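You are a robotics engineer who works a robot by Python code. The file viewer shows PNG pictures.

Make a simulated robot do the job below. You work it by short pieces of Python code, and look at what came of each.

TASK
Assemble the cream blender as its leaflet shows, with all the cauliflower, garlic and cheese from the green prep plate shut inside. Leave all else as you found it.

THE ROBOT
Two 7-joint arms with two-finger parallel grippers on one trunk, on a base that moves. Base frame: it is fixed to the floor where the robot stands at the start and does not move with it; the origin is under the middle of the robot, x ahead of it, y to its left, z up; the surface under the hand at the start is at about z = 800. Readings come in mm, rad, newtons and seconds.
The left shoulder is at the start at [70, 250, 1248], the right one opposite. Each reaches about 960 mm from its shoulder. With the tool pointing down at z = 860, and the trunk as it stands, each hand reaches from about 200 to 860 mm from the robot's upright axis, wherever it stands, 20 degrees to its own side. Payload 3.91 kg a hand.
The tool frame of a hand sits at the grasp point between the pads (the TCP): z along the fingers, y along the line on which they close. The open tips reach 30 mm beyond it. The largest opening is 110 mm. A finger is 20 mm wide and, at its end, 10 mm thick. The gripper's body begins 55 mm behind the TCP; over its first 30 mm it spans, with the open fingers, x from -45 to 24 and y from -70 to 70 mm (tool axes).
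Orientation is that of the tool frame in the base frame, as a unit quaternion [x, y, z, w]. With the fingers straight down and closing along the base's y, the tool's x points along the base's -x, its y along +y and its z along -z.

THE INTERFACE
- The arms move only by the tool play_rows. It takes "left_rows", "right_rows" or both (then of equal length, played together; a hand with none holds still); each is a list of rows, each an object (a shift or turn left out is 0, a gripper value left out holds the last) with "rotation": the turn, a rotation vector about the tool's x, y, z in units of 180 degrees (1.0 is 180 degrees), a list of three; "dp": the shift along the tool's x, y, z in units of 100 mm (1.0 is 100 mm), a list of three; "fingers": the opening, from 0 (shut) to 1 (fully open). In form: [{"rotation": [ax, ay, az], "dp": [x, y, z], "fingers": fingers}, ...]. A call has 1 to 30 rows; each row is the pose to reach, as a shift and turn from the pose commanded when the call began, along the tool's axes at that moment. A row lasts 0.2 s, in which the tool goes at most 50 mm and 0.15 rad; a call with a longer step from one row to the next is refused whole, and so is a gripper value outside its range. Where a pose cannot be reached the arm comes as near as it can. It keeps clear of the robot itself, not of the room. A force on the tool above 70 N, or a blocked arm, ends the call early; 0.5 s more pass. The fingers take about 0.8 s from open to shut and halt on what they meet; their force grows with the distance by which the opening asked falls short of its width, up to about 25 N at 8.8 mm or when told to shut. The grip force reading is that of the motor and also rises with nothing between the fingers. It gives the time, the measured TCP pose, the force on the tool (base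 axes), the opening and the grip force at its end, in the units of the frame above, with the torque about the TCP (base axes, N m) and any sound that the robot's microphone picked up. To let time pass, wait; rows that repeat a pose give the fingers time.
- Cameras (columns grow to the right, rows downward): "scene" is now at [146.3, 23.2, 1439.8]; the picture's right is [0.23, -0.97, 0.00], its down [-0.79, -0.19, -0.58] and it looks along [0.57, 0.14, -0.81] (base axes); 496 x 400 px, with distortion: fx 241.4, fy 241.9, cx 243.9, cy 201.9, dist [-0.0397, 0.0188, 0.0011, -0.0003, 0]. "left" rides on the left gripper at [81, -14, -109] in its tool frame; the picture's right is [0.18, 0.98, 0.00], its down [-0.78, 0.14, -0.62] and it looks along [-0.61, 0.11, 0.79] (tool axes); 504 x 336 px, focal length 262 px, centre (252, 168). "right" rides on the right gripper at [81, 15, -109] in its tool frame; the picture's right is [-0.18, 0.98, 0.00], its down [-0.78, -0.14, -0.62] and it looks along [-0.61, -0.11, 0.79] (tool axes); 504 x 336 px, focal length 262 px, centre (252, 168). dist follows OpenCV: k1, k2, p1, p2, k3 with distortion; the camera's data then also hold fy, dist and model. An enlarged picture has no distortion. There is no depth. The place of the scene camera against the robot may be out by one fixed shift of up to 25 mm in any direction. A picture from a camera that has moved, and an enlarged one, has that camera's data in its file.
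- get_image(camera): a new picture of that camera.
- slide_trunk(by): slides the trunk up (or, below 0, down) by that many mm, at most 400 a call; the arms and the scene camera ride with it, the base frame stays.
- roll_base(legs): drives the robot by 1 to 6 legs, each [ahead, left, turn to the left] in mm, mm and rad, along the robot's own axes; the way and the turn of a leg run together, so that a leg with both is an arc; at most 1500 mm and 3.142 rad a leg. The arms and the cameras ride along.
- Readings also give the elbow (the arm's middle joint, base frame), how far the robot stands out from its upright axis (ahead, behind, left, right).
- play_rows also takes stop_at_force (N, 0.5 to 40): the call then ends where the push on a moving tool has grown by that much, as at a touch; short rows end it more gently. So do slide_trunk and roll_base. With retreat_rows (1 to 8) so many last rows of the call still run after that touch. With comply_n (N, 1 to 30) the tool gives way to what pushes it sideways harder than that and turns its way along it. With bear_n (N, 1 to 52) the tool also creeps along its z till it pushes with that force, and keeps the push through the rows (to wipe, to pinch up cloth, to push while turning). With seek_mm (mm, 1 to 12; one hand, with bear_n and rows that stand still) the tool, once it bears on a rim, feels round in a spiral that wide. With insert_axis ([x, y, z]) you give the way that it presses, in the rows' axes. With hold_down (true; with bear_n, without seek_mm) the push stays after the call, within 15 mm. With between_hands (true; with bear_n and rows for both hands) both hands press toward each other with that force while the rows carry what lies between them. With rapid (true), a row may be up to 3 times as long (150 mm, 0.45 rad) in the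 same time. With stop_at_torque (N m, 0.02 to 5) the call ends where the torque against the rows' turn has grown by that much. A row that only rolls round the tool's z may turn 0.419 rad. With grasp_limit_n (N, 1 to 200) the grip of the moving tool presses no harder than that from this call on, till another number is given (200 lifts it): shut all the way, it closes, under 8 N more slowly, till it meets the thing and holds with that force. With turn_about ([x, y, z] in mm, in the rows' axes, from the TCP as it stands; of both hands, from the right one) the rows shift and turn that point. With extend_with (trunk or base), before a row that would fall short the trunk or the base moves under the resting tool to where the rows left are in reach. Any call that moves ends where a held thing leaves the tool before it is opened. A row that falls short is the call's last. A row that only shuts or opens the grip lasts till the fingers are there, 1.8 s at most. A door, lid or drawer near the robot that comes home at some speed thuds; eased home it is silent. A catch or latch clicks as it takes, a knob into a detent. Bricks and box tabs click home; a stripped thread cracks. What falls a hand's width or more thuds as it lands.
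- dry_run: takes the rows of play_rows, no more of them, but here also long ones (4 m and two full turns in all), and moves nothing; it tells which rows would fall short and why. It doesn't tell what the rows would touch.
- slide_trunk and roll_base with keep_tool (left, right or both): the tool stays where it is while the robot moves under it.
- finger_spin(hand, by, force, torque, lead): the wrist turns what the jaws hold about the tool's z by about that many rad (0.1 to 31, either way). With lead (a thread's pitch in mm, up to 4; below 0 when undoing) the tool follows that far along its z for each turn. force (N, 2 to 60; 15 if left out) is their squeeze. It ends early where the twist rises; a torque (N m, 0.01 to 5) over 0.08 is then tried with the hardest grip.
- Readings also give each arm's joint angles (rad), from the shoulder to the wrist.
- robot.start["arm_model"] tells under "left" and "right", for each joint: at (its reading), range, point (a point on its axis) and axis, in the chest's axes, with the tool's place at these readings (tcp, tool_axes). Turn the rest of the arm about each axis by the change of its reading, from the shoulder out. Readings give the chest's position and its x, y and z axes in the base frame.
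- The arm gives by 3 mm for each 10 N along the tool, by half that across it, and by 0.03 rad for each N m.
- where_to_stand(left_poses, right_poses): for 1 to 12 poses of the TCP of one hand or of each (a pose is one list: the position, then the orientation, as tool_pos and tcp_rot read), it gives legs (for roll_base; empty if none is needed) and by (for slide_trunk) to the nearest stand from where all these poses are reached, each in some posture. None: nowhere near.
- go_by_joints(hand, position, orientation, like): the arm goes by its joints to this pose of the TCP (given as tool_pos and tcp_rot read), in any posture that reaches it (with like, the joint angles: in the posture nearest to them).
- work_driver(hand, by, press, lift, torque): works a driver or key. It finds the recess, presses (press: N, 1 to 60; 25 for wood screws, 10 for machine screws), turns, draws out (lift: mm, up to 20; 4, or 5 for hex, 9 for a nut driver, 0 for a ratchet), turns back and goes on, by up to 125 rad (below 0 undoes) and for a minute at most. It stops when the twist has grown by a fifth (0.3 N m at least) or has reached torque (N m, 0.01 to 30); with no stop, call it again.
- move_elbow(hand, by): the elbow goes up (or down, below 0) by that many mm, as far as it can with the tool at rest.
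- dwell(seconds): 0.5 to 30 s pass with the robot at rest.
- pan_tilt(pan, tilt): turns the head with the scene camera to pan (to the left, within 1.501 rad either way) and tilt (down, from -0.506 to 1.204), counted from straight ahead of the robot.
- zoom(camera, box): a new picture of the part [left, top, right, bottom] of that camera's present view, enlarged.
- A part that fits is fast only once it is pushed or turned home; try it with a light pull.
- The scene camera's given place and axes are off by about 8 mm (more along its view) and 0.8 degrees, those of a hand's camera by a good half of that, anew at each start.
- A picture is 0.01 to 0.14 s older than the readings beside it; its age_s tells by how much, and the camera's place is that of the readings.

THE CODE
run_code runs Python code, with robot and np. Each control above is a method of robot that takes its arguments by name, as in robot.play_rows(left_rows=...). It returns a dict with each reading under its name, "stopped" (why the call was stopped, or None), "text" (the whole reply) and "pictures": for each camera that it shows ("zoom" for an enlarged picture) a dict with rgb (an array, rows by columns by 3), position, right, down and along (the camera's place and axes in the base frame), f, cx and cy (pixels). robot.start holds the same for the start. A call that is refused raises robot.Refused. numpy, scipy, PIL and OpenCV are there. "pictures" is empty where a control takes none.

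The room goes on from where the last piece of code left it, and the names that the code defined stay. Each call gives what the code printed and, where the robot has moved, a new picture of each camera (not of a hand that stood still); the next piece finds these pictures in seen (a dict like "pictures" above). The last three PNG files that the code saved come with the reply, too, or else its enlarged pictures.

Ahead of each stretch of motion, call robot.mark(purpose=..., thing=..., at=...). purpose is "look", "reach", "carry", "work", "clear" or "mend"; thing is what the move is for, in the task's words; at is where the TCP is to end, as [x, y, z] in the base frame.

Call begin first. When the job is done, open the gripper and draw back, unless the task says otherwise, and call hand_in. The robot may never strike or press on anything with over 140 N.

Request:
begin()

```text
The code runs in /workdir/runs/start0.
t: 0.0
left_tool_pos: [409.0, 290.1, 966.2]
left_tcp_rot: [0.001, 1.0, 0.001, -0.001]
left_wrist_force: [0.7, 0.0, 0.0]
left_torque: [-0.02, -0.01, 0.01]
left_finger_gap: 110.2
left_grip_force: 0.1
left_joint angles: [0.6, 1.045, -0.742, 2.311, 1.201, -1.801, 1.028]
left_elbow: [204.2, 589.3, 1080.5]
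right_tool_pos: [572.3, -68.4, 1056.0]
right_tcp_rot: [0.0, 1.0, -0.001, -0.001]
right_wrist_force: [-0.4, -0.2, 0.6]
right_torque: [0.0, -0.01, 0.0]
right_finger_gap: 110.3
right_grip_force: 0.0
right_joint angles: [1.3, 0.433, -1.218, 1.733, -1.785, 1.838, -1.915]
right_elbow: [430.6, -399.9, 1153.4]
trunk travel left (down, up): [-683.0, 257.0]
robot x, y, heading: [-0.6, 4.0, 0.003]
stands out: [622.0, 290.0, 673.0, 476.0]
chest position: [4.8, 0.6, 1248.6]
chest axes: [[1.0, 0.0, -0.0036], [0.0, 1.0, -0.0009], [0.0036, 0.0009, 1.0]]
head pan, tilt: [0.236, 0.944]
at 0 s; pictures: scene, right, left
```

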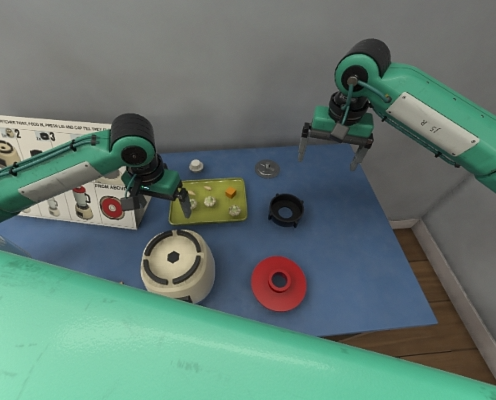

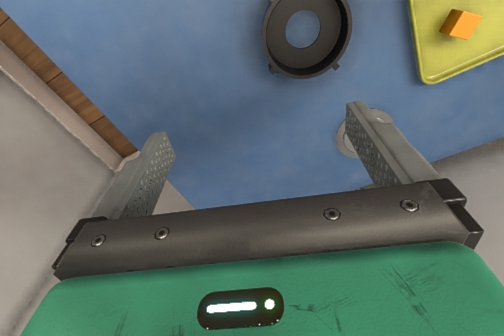

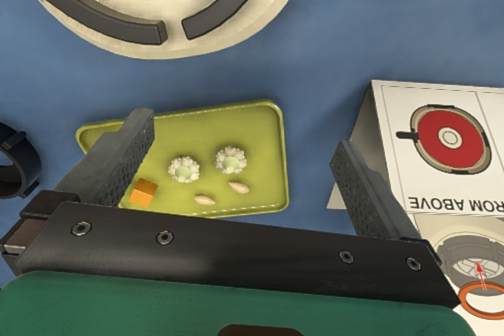

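```python
from PIL import Image
import cv2
def save(p, name, scale=1):
    im = Image.fromarray(np.array(p['rgb']).astype(np.uint8))
    if scale!=1: im = im.resize((int(im.width*scale), int(im.height*scale)), Image.LANCZOS)
    im.save(name)
print(robot.start.keys())
print(robot.start['arm_model'])
z = robot.zoom(camera='scene', box=[0,100,160,240])
print(z['text'])
print({k:(v if k!='rgb' else v.shape) for k,v in z['pictures']['zoom'].items()})
save(z['pictures']['zoom'],'a.png')
z = robot.zoom(camera='scene', box=[130,140,330,320])
save(z['pictures']['zoom'],'b.png')
s = robot.get_image(camera='scene')
save(s['pictures']['scene'],'c.png',2)
print({k:(v if k!='rgb' else v.shape) for k,v in s['pictures']['scene'].items()})
```

```text
dict_keys(['stopped', 'text', 't', 'left_tool_pos', 'left_tcp_rot', 'left_wrist_force', 'left_torque', 'left_finger_gap', 'left_grip_force', 'left_joint angles', 'left_elbow', 'right_tool_pos', 'right_tcp_rot', 'right_wrist_force', 'right_torque', 'right_finger_gap', 'right_grip_force', 'right_joint angles', 'right_elbow', 'trunk travel left (down, up)', 'robot x, y, heading', 'stands out', 'chest position', 'chest axes', 'head pan, tilt', 'pictures', 'arm_model'])
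{'left': {'at': [0.60004, 1.04563, -0.74264, 2.31047, 1.19991, -1.80118, 1.02782], 'range': [[-1.15192, 2.96706], [-0.40143, 2.56563], [-2.56563, 2.56563], [0.03491, 2.51327], [-2.86234, 2.86234], [-2.00713, 2.00713], [-3.00197, 3.00197]], 'point': [[65.6, 173.3, 0.7], [65.6, 248.9, 0.8], [99.7, 352.7, -48.6], [198.2, 588.3, -165.3], [274.4, 497.8, -144.9], [400.6, 288.0, -86.9], [400.9, 288.1, -141.9]], 'axis': [[0.0, -1.0, -0.0009], [0.8232, -0.0005, 0.5677], [-0.2846, -0.8656, 0.412], [-0.1948, -0.3686, -0.909], [-0.5015, 0.8338, -0.2306], [-0.8562, -0.5166, -0.0058], [-0.0061, -0.001, 1.0]], 'slides': [False, False, False, False, False, False, False], 'tcp': [401.8, 288.2, -276.9], 'tool_axes': [[-1.0, 0.0001, -0.0061], [0.0001, 1.0, 0.001], [0.0061, 0.001, -1.0]]}, 'right': {'at': [1.29957, 0.43267, -1.21789, 1.73224, -1.786, 1.83696, -1.9148], 'range': [[-1.15192, 2.96706], [-0.40143, 2.56563], [-2.56563, 2.56563], [0.03491, 2.51327], [-2.86234, 2.86234], [-2.00713, 2.00713], [-3.00197, 3.00197]], 'point': [[65.6, -175.5, 0.4], [65.6, -251.1, 0.3], [170.6, -301.4, -28.5], [425.2, -401.7, -91.3], [482.3, -299.8, -63.8], [563.9, -71.3, 3.0], [564.2, -71.3, -52.0]], 'axis': [[0.0, -1.0, -0.0009], [-0.2646, 0.0009, -0.9644], [0.8755, -0.4191, -0.2406], [0.1085, -0.3147, 0.943], [0.324, 0.908, 0.2658], [-0.9413, 0.3375, -0.0056], [0.0062, 0.0008, -1.0]], 'slides': [False, False, False, False, False, False, False], 'tcp': [565.0, -71.2, -187.0], 'tool_axes': [[-1.0, 0.0003, -0.0062], [0.0003, 1.0, 0.0008], [0.0062, 0.0008, -1.0]]}}
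2.76 times; it has an f, cx and cy of its own
{'position': array([ 146.3,   23.2, 1439.8]), 'right': array([ 2.329e-01, -9.725e-01,  1.000e-04]), 'down': array([-0.7901, -0.1893, -0.5831]), 'along': array([ 0.567 ,  0.1358, -0.8124]), 'f': 667.2, 'cx': 708.3, 'cy': 287.8, 'age_s': 0.02, 'rgb': (394, 496, 3)}
{'position': array([ 146.3,   23.2, 1439.8]), 'right': array([ 2.329e-01, -9.725e-01,  1.000e-04]), 'down': array([-0.7901, -0.1893, -0.5831]), 'along': array([ 0.567 ,  0.1358, -0.8124]), 'f': 241.4, 'cx': 243.9, 'cy': 201.9, 'fy': 241.9, 'dist': array([-0.0397,  0.0188,  0.0011, -0.0003,  0.    ]), 'model': 'radial', 'age_s': 0.02, 'rgb': (400, 496, 3)}
at 0 s; pictures: a.png, b.png, c.png
```

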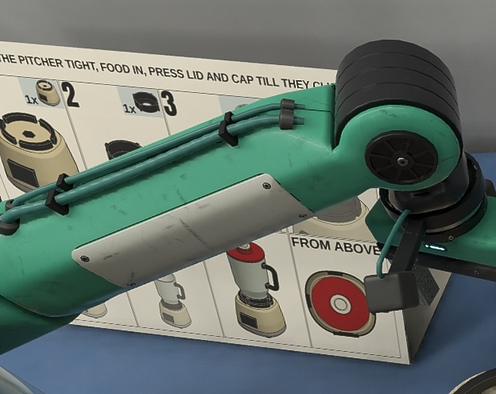

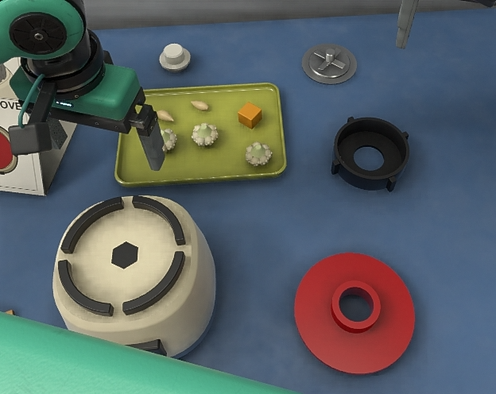

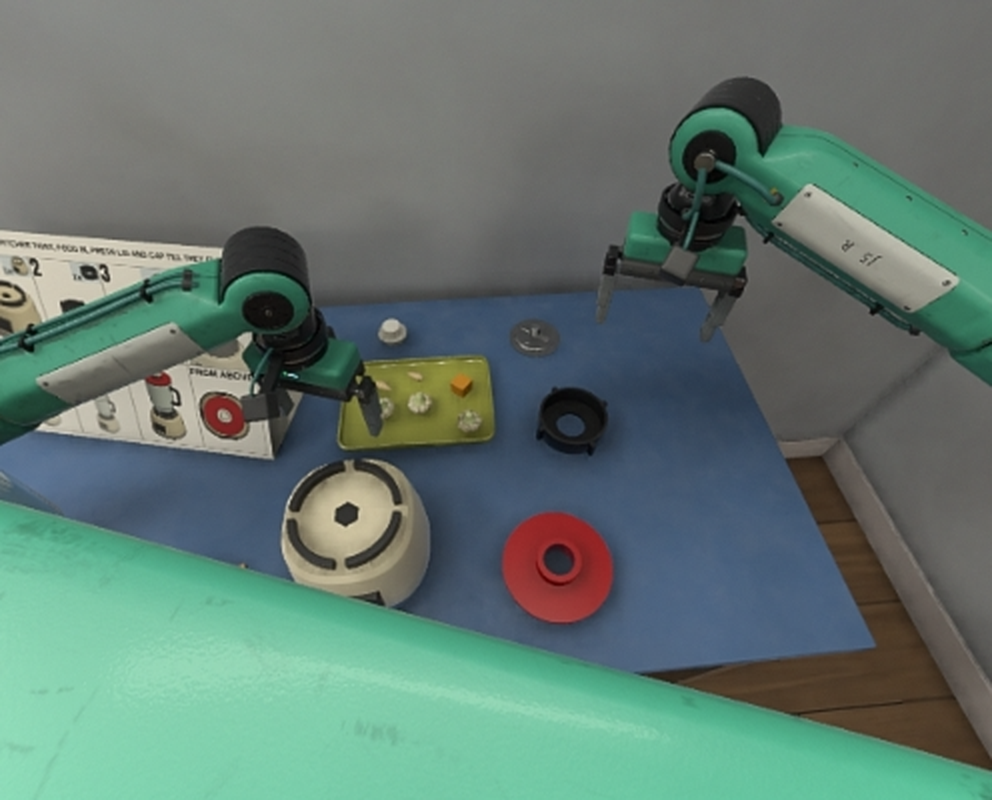

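```python
S0 = s['pictures']['scene']
L0 = robot.get_image(camera='left')['pictures']['left']
R0 = robot.get_image(camera='right')['pictures']['right']
Z0 = {}
for n,b in dict(plate=[160,165,255,235], base=[130,220,225,310], collar=[255,180,315,235], blade=[240,145,295,190], cap=[175,148,220,185], lid=[240,250,320,318]).items():
    Z0[n]=robot.zoom(camera='scene', box=b)['pictures']['zoom']
z = robot.zoom(camera='left', box=[330,60,504,336]); ZL0=z['pictures']['zoom']
Image.fromarray(ZL0['rgb']).rotate(180).resize((ZL0['rgb'].shape[1]*2,ZL0['rgb'].shape[0]*2),Image.LANCZOS).save('a.png')
robot.mark(purpose='look', thing='leaflet and pitcher', at=[409,290,966])
r = robot.pan_tilt(pan=0.85, tilt=0.85)
print(r['text'])
s = robot.get_image(camera='scene'); S1=s['pictures']['scene']
save(S1,'c.png',2)
```

```text
t: 1.4
left_tool_pos: [409.3, 289.7, 966.2]
left_tcp_rot: [0.001, 1.0, 0.0, -0.001]
left_wrist_force: [0.9, -0.5, 0.4]
left_torque: [0.0, 0.02, 0.0]
left_finger_gap: 110.2
left_grip_force: 0.1
left_joint angles: [0.6, 1.044, -0.744, 2.309, 1.201, -1.801, 1.028]
left_elbow: [202.2, 589.9, 1082.2]
right_tool_pos: [572.7, -68.6, 1056.2]
right_tcp_rot: [0.0, 1.0, -0.001, -0.001]
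right_wrist_force: [0.2, -0.1, 0.2]
right_torque: [0.01, 0.0, -0.03]
right_finger_gap: 110.3
right_grip_force: 0.2
right_joint angles: [1.3, 0.433, -1.218, 1.73, -1.785, 1.838, -1.916]
right_elbow: [430.6, -399.9, 1153.4]
trunk travel left (down, up): [-683.0, 257.0]
robot x, y, heading: [-0.6, 4.0, 0.003]
stands out: [623.0, 290.0, 672.0, 476.0]
chest position: [4.8, 0.6, 1248.6]
chest axes: [[1.0, 0.0, -0.0036], [0.0, 1.0, -0.0009], [0.0036, 0.0009, 1.0]]
head pan, tilt: [0.852, 0.848]
at 1 s; pictures: scene, a.png, c.png
```

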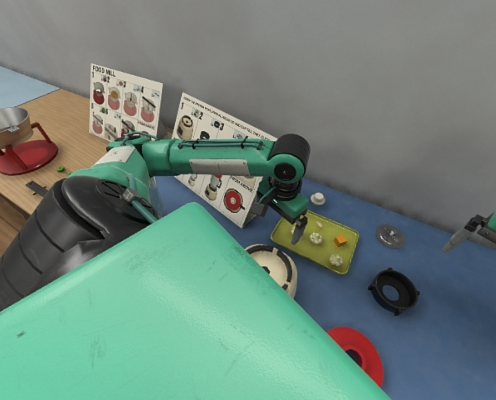

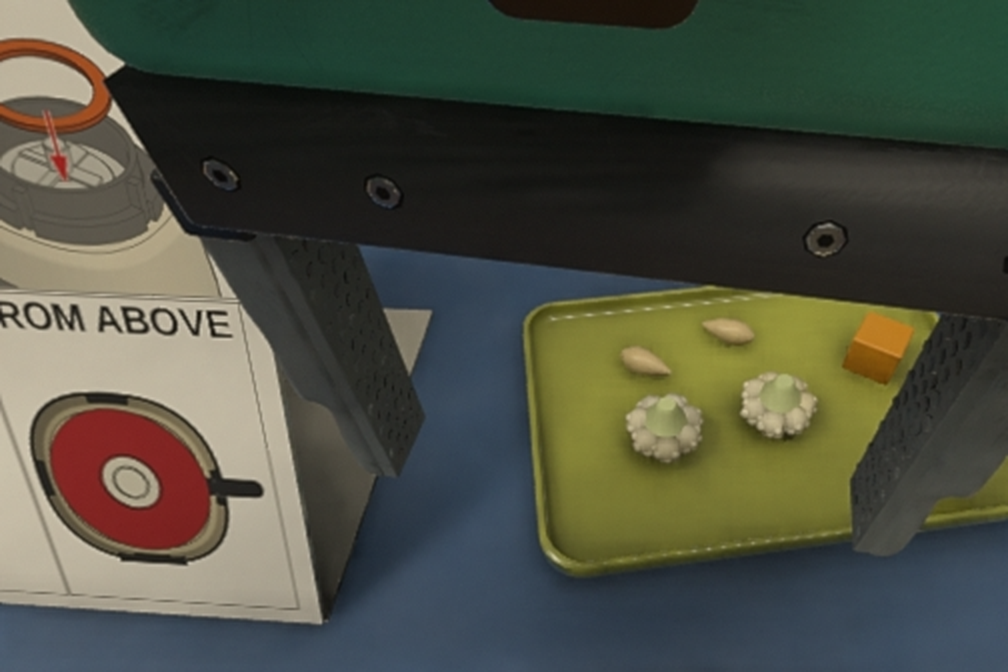

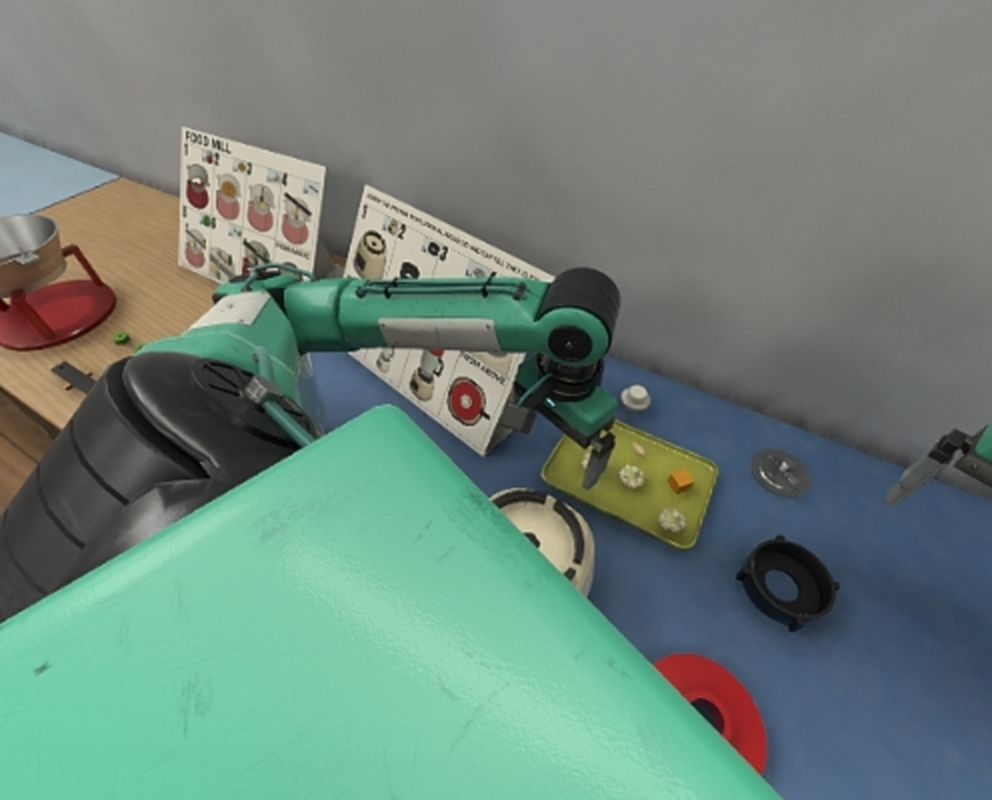

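```python
from scipy.spatial.transform import Rotation as Rot, Slerp
np.set_printoptions(precision=3, suppress=True, linewidth=160)
def ray(p,u,v):
    f=p['f']; fy=p.get('fy',f)
    if 'dist' in p and p['dist'] is not None:
        K=np.array([[f,0,p['cx']],[0,fy,p['cy']],[0,0,1.]])
        x,y=cv2.undistortPoints(np.array([[[u,v]]],float),K,np.array(p['dist'],float))[0,0]
    else:
        x,y=(u-p['cx'])/f,(v-p['cy'])/fy
    d=np.array(p['along'])+x*np.array(p['right'])+y*np.array(p['down'])
    return np.array(p['position'],float), d/np.linalg.norm(d)
def onz(p,u,v,z):
    o,d=ray(p,u,v); return o+d*(z-o[2])/d[2]
def proj(p,P):
    P=np.atleast_2d(P)-np.array(p['position'])
    X=P@np.array(p['right']);Y=P@np.array(p['down']);Z=P@np.array(p['along'])
    x,y=X/Z,Y/Z
    if 'dist' in p and p['dist'] is not None:
        k1,k2,p1,p2,k3=p['dist']; r2=x*x+y*y; c=1+k1*r2+k2*r2**2+k3*r2**3
        x,y=x*c+2*p1*x*y+p2*(r2+2*x*x), y*c+p1*(r2+2*y*y)+2*p2*x*y
    return np.stack([p['cx']+p['f']*x,p['cy']+p.get('fy',p['f'])*y],1)
def tri(obs):
    A=np.zeros((3,3));b=np.zeros(3);rs=[]
    for p,u,v in obs:
        o,d=ray(p,u,v);M=np.eye(3)-np.outer(d,d);A+=M;b+=M@o;rs.append((o,M))
    X=np.linalg.solve(A,b)
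    return X,[float(np.linalg.norm(M@(X-o))) for o,M in rs]
for n,(u,v,z) in dict(lid=(279,283,810),collar=(286,212,805),blade=(267,169,803),cap=(196,166,810),cheese=(231,192,812),c1=(235,211,812),c2=(210,201,812),basetop=(173,257,900),basetop2=(173,257,880),orange=(122,283,800),tabFR=(437,323,800),tabBR=(351,144,800),tabF=(312,335,800),leafR=(137,229,800),leafL=(20,216,800),pitch=(25,252,800),pitch2=(25,252,950)).items():
    print(n,onz(S0,u,v,z))
print(tri([(S0,231,191),(L0,144,190),(R0,462,22)]))
print(tri([(S0,210,201),(L0,184,170)]))
print(tri([(S0,137,229),(L0,372,80)]))
print(tri([(S0,285.5,213),(R0,303,28)]))
print(S1['position'],S1['along'])
z=robot.zoom(camera='scene',box=[150,85,290,195]); save(z['pictures']['zoom'],'a.png',2)
z=robot.zoom(camera='scene',box=[120,150,220,230]); save(z['pictures']['zoom'],'b.png',2)
W=Image.new('RGB',(496*3,400*2))
for i,(n,p) in enumerate(Z0.items()):
    W.paste(Image.fromarray(p['rgb']),((i%3)*496,(i//3)*400))
W.save('c.png')
```

```text
lid [355.531 -20.493 810.   ]
collar [582.278  -8.615 805.   ]
blade [751.829  82.615 803.   ]
cap [700.3   333.432 810.   ]
cheese [613.567 178.873 812.   ]
c1 [544.117 147.003 812.   ]
c2 [562.569 234.862 812.   ]
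basetop [327.596 239.74  900.   ]
basetop2 [334.313 247.763 880.   ]
orange [260.666 383.186 800.   ]
tabFR [ 350.637 -412.02   800.   ]
tabBR [ 968.5   -219.104  800.   ]
tabF [ 255.498 -115.923  800.   ]
leafR [418.943 422.582 800.   ]
leafL [373.4   812.714 800.   ]
pitch [273.282 704.084 800.   ]
pitch2 [243.511 544.452 950.   ]
(array([592.511, 176.095, 823.178]), [13.391184212157182, 7.9681156296727425, 6.017384338561326])
(array([551.931, 230.301, 816.86 ]), [6.411077910371172, 6.411077910371011])
(array([376.37 , 365.57 , 896.638]), [3.395368725813635, 3.3953687258133995])
(array([558.414,  -7.467, 833.074]), [1.372134165376702, 1.3721341653766896])
[ 122.2   77.8 1449.2] [ 0.433  0.496 -0.752]
at 1 s; pictures: a.png, b.png, c.png
```

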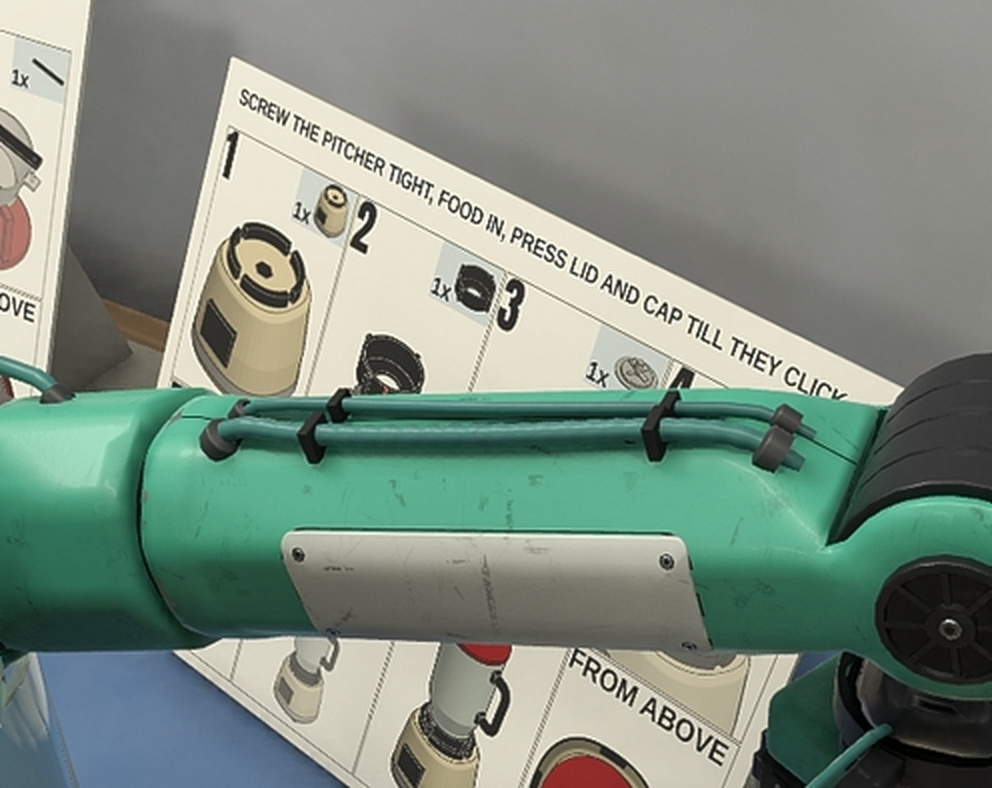

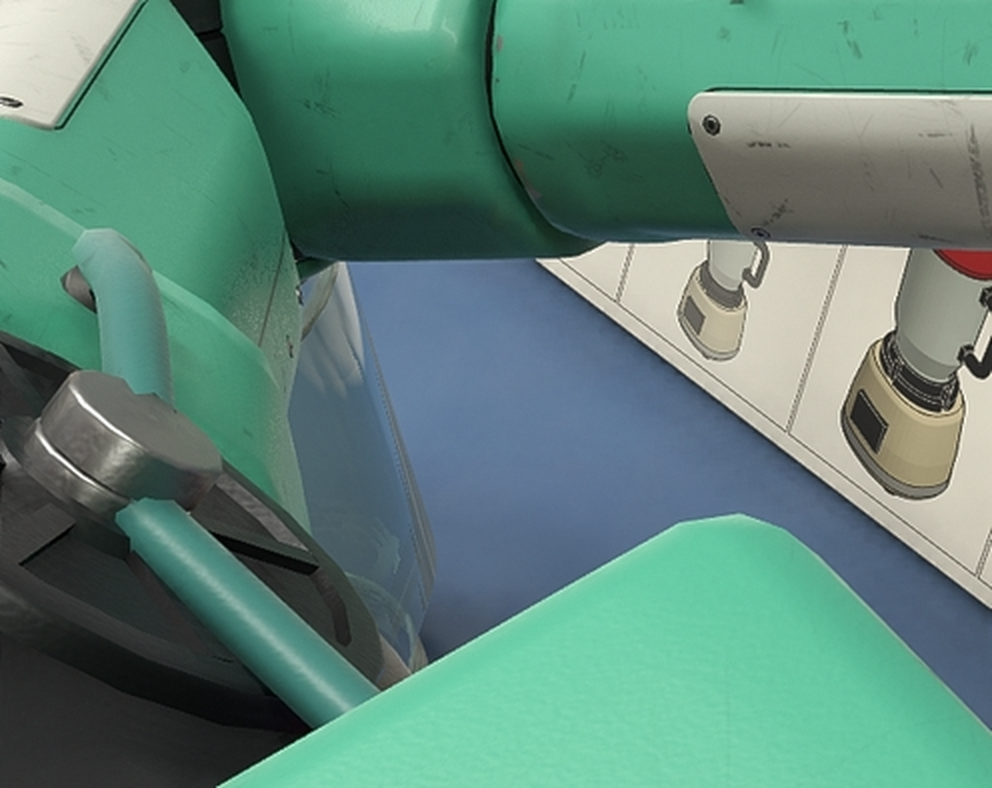

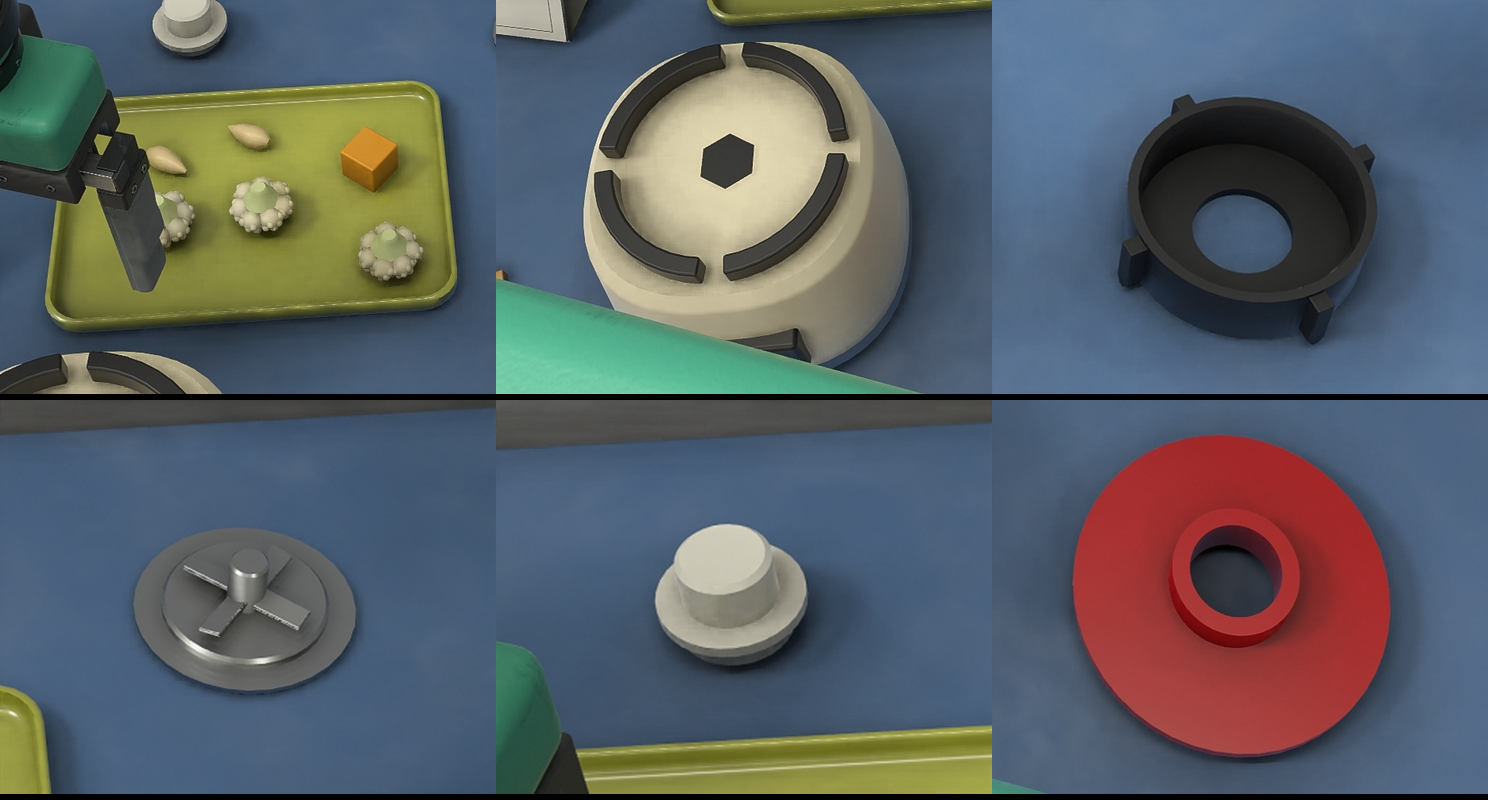

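```python
zb=z['pictures']['zoom']
print('bottom',onz(zb,425/2,665/2,800),onz(zb,425/2,665/2,820), onz(zb,437/2,580/2,860))
for zz in (950,980,1000,1020,1040): print(zz,onz(zb,345/2,265/2,zz), onz(zb,305/2,335/2,zz), onz(S0,0,236,zz))
print(tri([(L0,144,190),(R0,462,22)]))
print('leaf TL', [onz(S1,183,93,zz) for zz in (1000,1050,1100)])
print('leaf BR', onz(S1,242,228,800), onz(L0,372,80,800), 'BL?',onz(zb,540/2,260/2,800))
AM=robot.start['arm_model']
def fk_chest(hand,q):
    m=AM[hand]; R=np.eye(3); t=np.zeros(3); pts=[];axs=[]
    for i in range(7):
        p=R@np.array(m['point'][i])+t; a=R@np.array(m['axis'][i]); a/=np.linalg.norm(a)
        pts.append(p);axs.append(a)
        Ri=Rot.from_rotvec(a*(q[i]-m['at'][i])).as_matrix()
        R=Ri@R; t=Ri@(t-p)+p
    return R@np.array(m['tcp'])+t, R@np.array(m['tool_axes']).T, np.array(pts), np.array(axs)
for q4 in (0.035,0.2,0.4,0.6,2.3,2.513):
    q=list(AM['left']['at']);q[3]=q4
    _,_,pts,_=fk_chest('left',q); print(q4,np.linalg.norm(pts[5]-pts[1]))
d=robot.dry_run(left_rows=[{'dp':[0,0,-1.5]}]); print(d)
```

```text
bottom [241.43  636.203 800.   ] [237.756 619.001 820.   ] [250.348 613.182 860.   ]
950 [271.836 663.799 950.   ] [248.138 643.554 950.   ] [263.472 630.816 950.   ]
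980 [262.843 628.582 980.   ] [240.57  609.554 980.   ] [256.296 593.6   980.   ]
1000 [ 256.848  605.105 1000.   ] [ 235.524  586.888 1000.   ] [ 251.511  568.789 1000.   ]
1020 [ 250.853  581.627 1020.   ] [ 230.478  564.221 1020.   ] [ 246.727  543.978 1020.   ]
1040 [ 244.858  558.15  1040.   ] [ 225.433  541.555 1040.   ] [ 241.942  519.167 1040.   ]
(array([587.755, 177.741, 817.241]), [0.2634640843012319, 0.2634640843013089])
leaf TL [array([ 586.567,  993.095, 1000.   ]), array([ 534.879,  891.215, 1050.   ]), array([ 483.191,  789.334, 1100.   ])]
leaf BR [416.511 425.059 800.   ] [400.265 418.759 800.   ] BL? [377.353 790.505 800.   ]
0.035 770.5279968106599
0.2 770.0969474982154
0.4 762.5649640404281
0.6 747.4257106121922
2.3 352.0720897553278
2.513 277.5179439739652
{'stopped': None, 'text': 'every row is in reach', 'every row is in reach': '', 'pictures': {}}
at 1 s; pictures: scene
```

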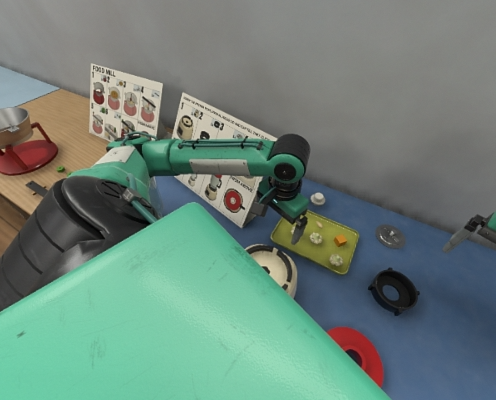

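```python
robot.mark(purpose='look', thing='leaflet, pitcher and gasket of the blender', at=[236,570,1066])
r=robot.slide_trunk(by=100)
print(r['stopped'], r['left_tool_pos'], r['left_elbow'])
r=robot.roll_base(legs=[[-38,175,0.307]])
print(r['stopped'])
r=robot.pan_tilt(pan=0.2, tilt=0.95)
print(r['text'])
ST=r
S2=robot.get_image(camera='scene')['pictures']['scene']; save(S2,'c.png',2)
```

```text
None [408.2, 290.4, 1066.0] [203.0, 590.6, 1183.3]
None
t: 6.8
left_tool_pos: [238.6, 565.4, 1065.5]
left_tcp_rot: [-0.151, 0.988, -0.001, 0.0]
left_wrist_force: [-1.0, 0.3, -0.1]
left_torque: [0.01, 0.03, 0.01]
left_finger_gap: 110.2
left_grip_force: 0.0
left_joint angles: [0.602, 1.047, -0.744, 2.311, 1.203, -1.799, 1.028]
left_elbow: [-47.5, 788.6, 1183.3]
right_tool_pos: [502.2, 271.1, 1155.5]
right_tcp_rot: [-0.151, 0.989, -0.001, -0.001]
right_wrist_force: [0.8, -0.3, -0.5]
right_torque: [-0.01, 0.03, -0.01]
right_finger_gap: 110.3
right_grip_force: 0.1
right_joint angles: [1.3, 0.431, -1.218, 1.731, -1.785, 1.838, -1.915]
right_elbow: [465.5, -89.9, 1255.1]
trunk travel left (down, up): [-782.0, 158.0]
robot x, y, heading: [-61.5, 168.7, 0.302]
stands out: [623.0, 290.0, 673.0, 476.0]
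chest position: [-61.0, 168.1, 1347.0]
chest axes: [[0.954, 0.2998, -0.0036], [-0.2998, 0.954, -0.0009], [0.0031, 0.0019, 1.0]]
head pan, tilt: [0.201, 0.951]
at 7 s; pictures: scene, right, left, c.png
```

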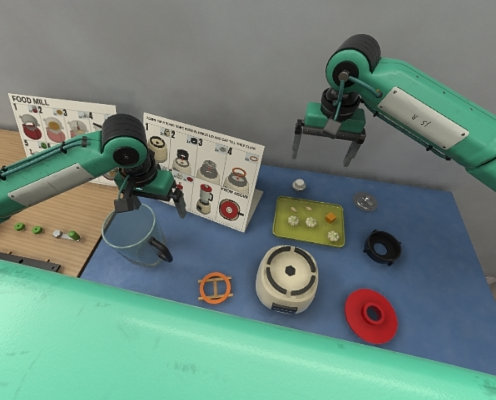

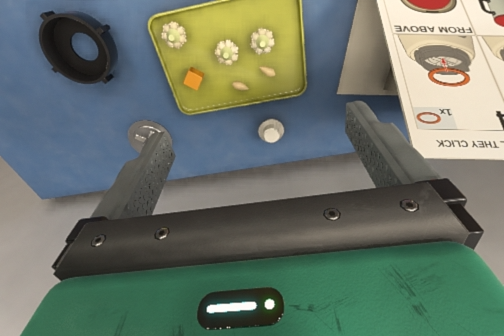

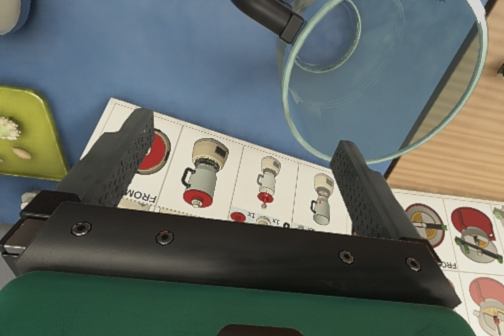

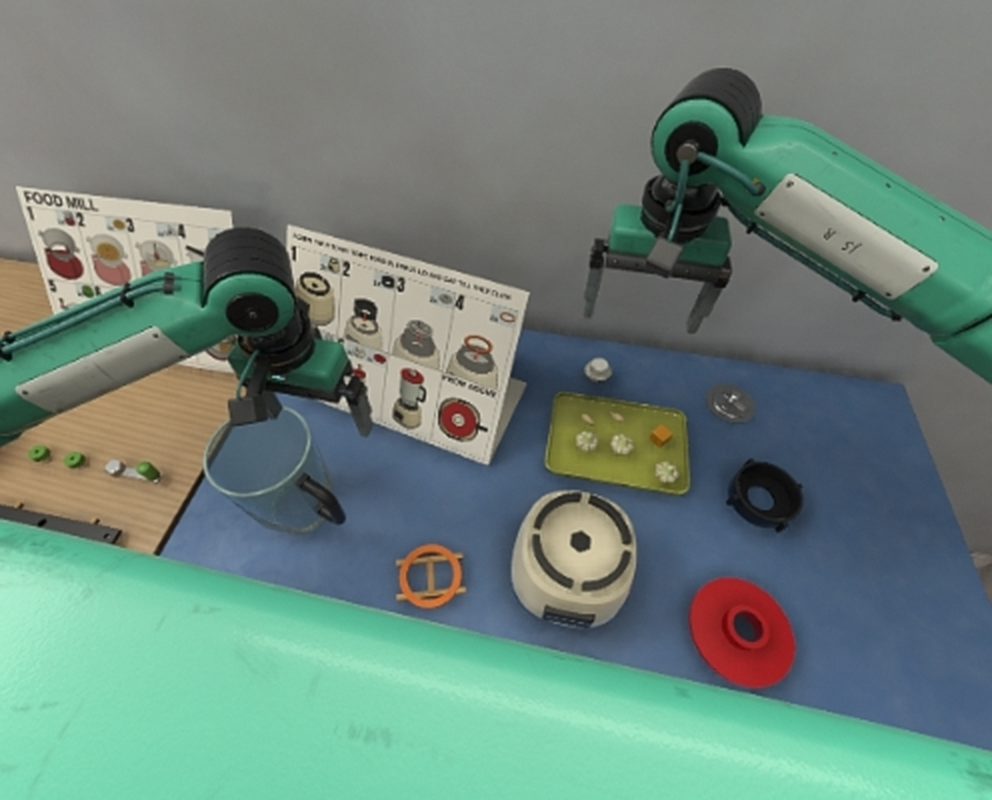

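```python
L2=robot.get_image(camera='left')['pictures']['left']
R2=robot.get_image(camera='right')['pictures']['right']
def zm(cam,box): return robot.zoom(camera=cam,box=[int(round(b)) for b in box])['pictures']['zoom']
def mosaic(ps,name,cols=2,scale=1.5,rot=False):
    ims=[Image.fromarray(np.array(p['rgb'] if isinstance(p,dict) else p).astype(np.uint8)) for p in ps]
    if rot: ims=[i.rotate(180) for i in ims]
    ims=[i.resize((int(i.width*scale),int(i.height*scale)),Image.LANCZOS) for i in ims]
    w=max(i.width for i in ims);h=max(i.height for i in ims)
    W=Image.new('RGB',(w*cols,h*((len(ims)+cols-1)//cols)))
    for k,i in enumerate(ims): W.paste(i,((k%cols)*w,(k//cols)*h))
    W.save(name)
mosaic([zm('scene',[138,110,221,176]),zm('scene',[188,128,271,194]),zm('scene',[150,140,233,206]),zm('scene',[175,170,258,236])],'a.png')
mosaic([zm('left',[265,160,360,235]),zm('left',[220,145,320,230]),zm('left',[155,125,265,215]),zm('right',[390,25,504,135])],'b.png',rot=True)
```

```text
at 7 s; pictures: a.png, b.png
```

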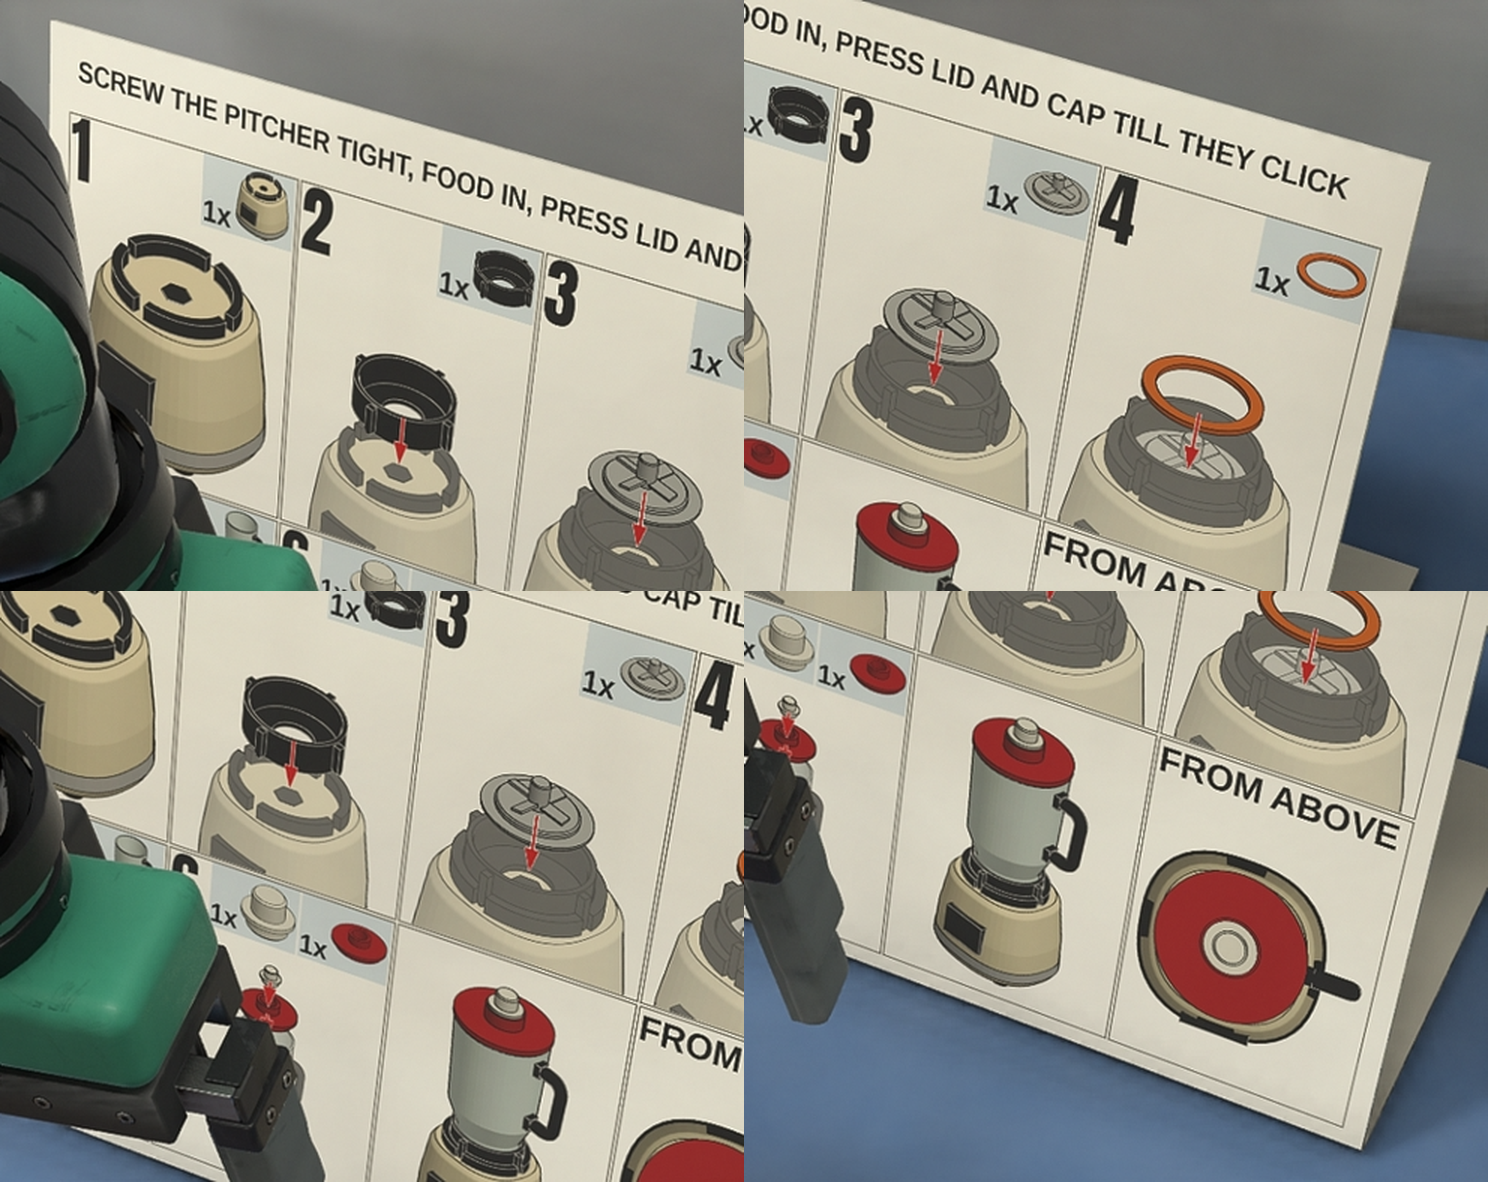

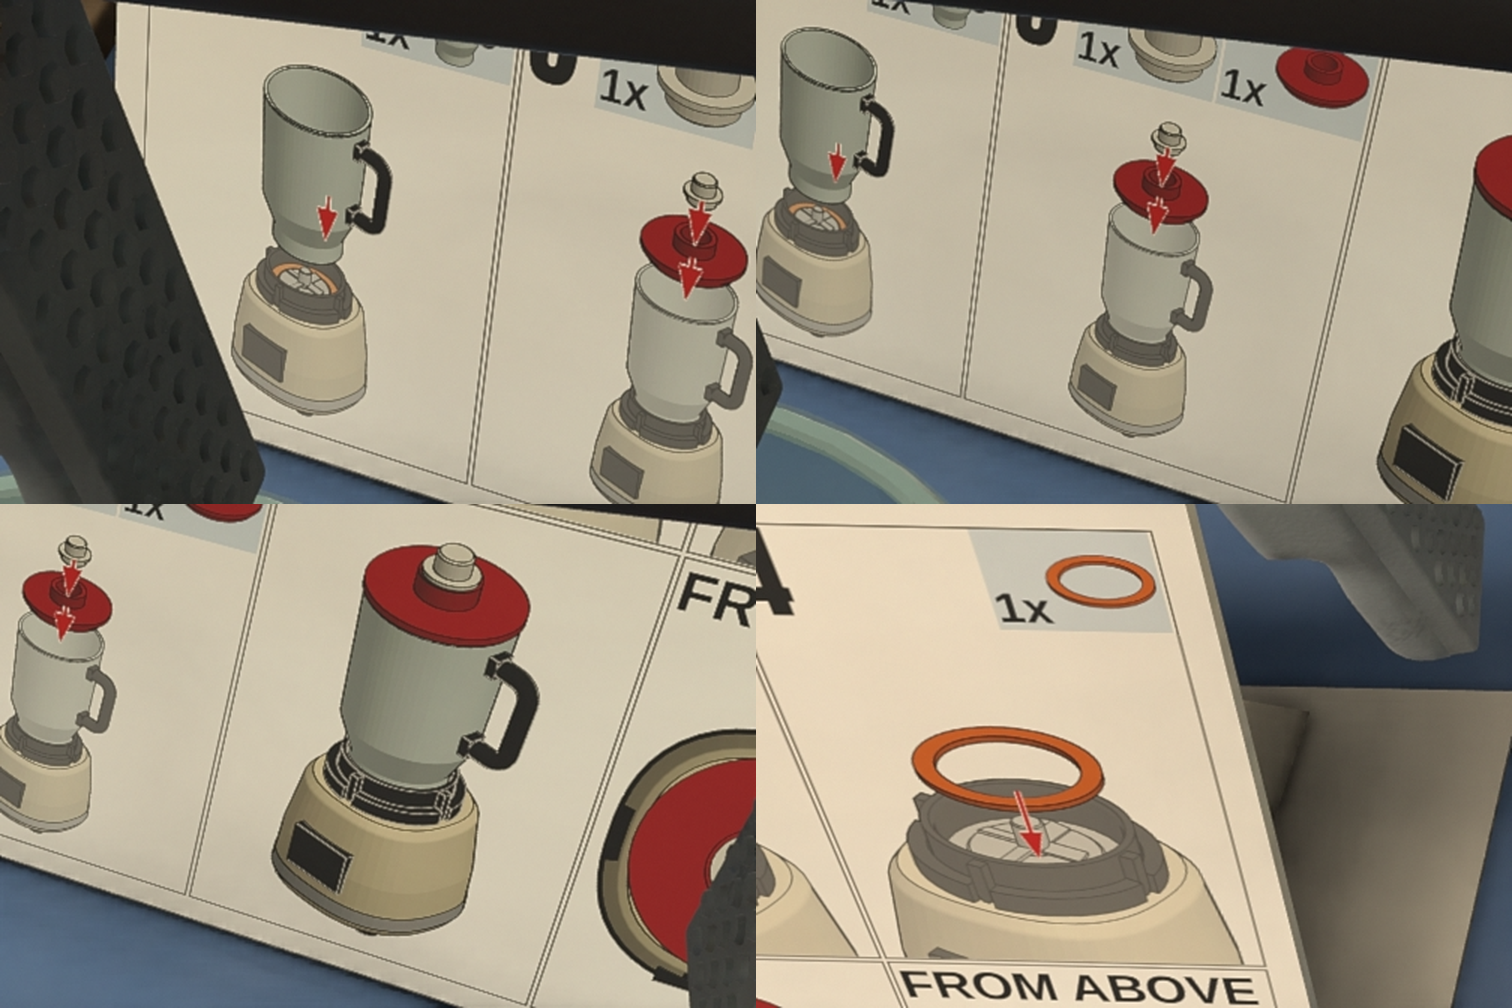

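```python
def zc(cam,u,v,w):
    h=w*400/496 if cam=='scene' else w*336/504
    W,H=(496,400) if cam=='scene' else (504,336)
    l=min(max(u-w/2,0),W-w); t=min(max(v-h/2,0),H-h)
    return zm(cam,[l,t,l+w,t+h])
Z2={n:zc('scene',*a) for n,a in dict(base=(288,278,95),collar=(382,247,60),blade=(366,201,50),cap=(299,185,50),lid=(371,315,85),gasket=(215,288,60),pitcher=(137,235,100),plate=(309,221,85)).items()}
ZR2={n:zc('right',*a) for n,a in dict(collar=(78,48,130),blade=(150,138,84),cap=(271,131,84),plate=(228,58,175)).items()}
ZL2={n:zc('left',*a) for n,a in dict(pitcher=(370,90,268)).items()}
mosaic([Z2[n] for n in ('base','collar','gasket','pitcher')],'a.png')
mosaic([Z2[n] for n in ('blade','cap','lid','plate')],'b.png')
mosaic(list(ZR2.values())+list(ZL2.values()),'c.png')
```

```text
at 7 s; pictures: a.png, b.png, c.png
```

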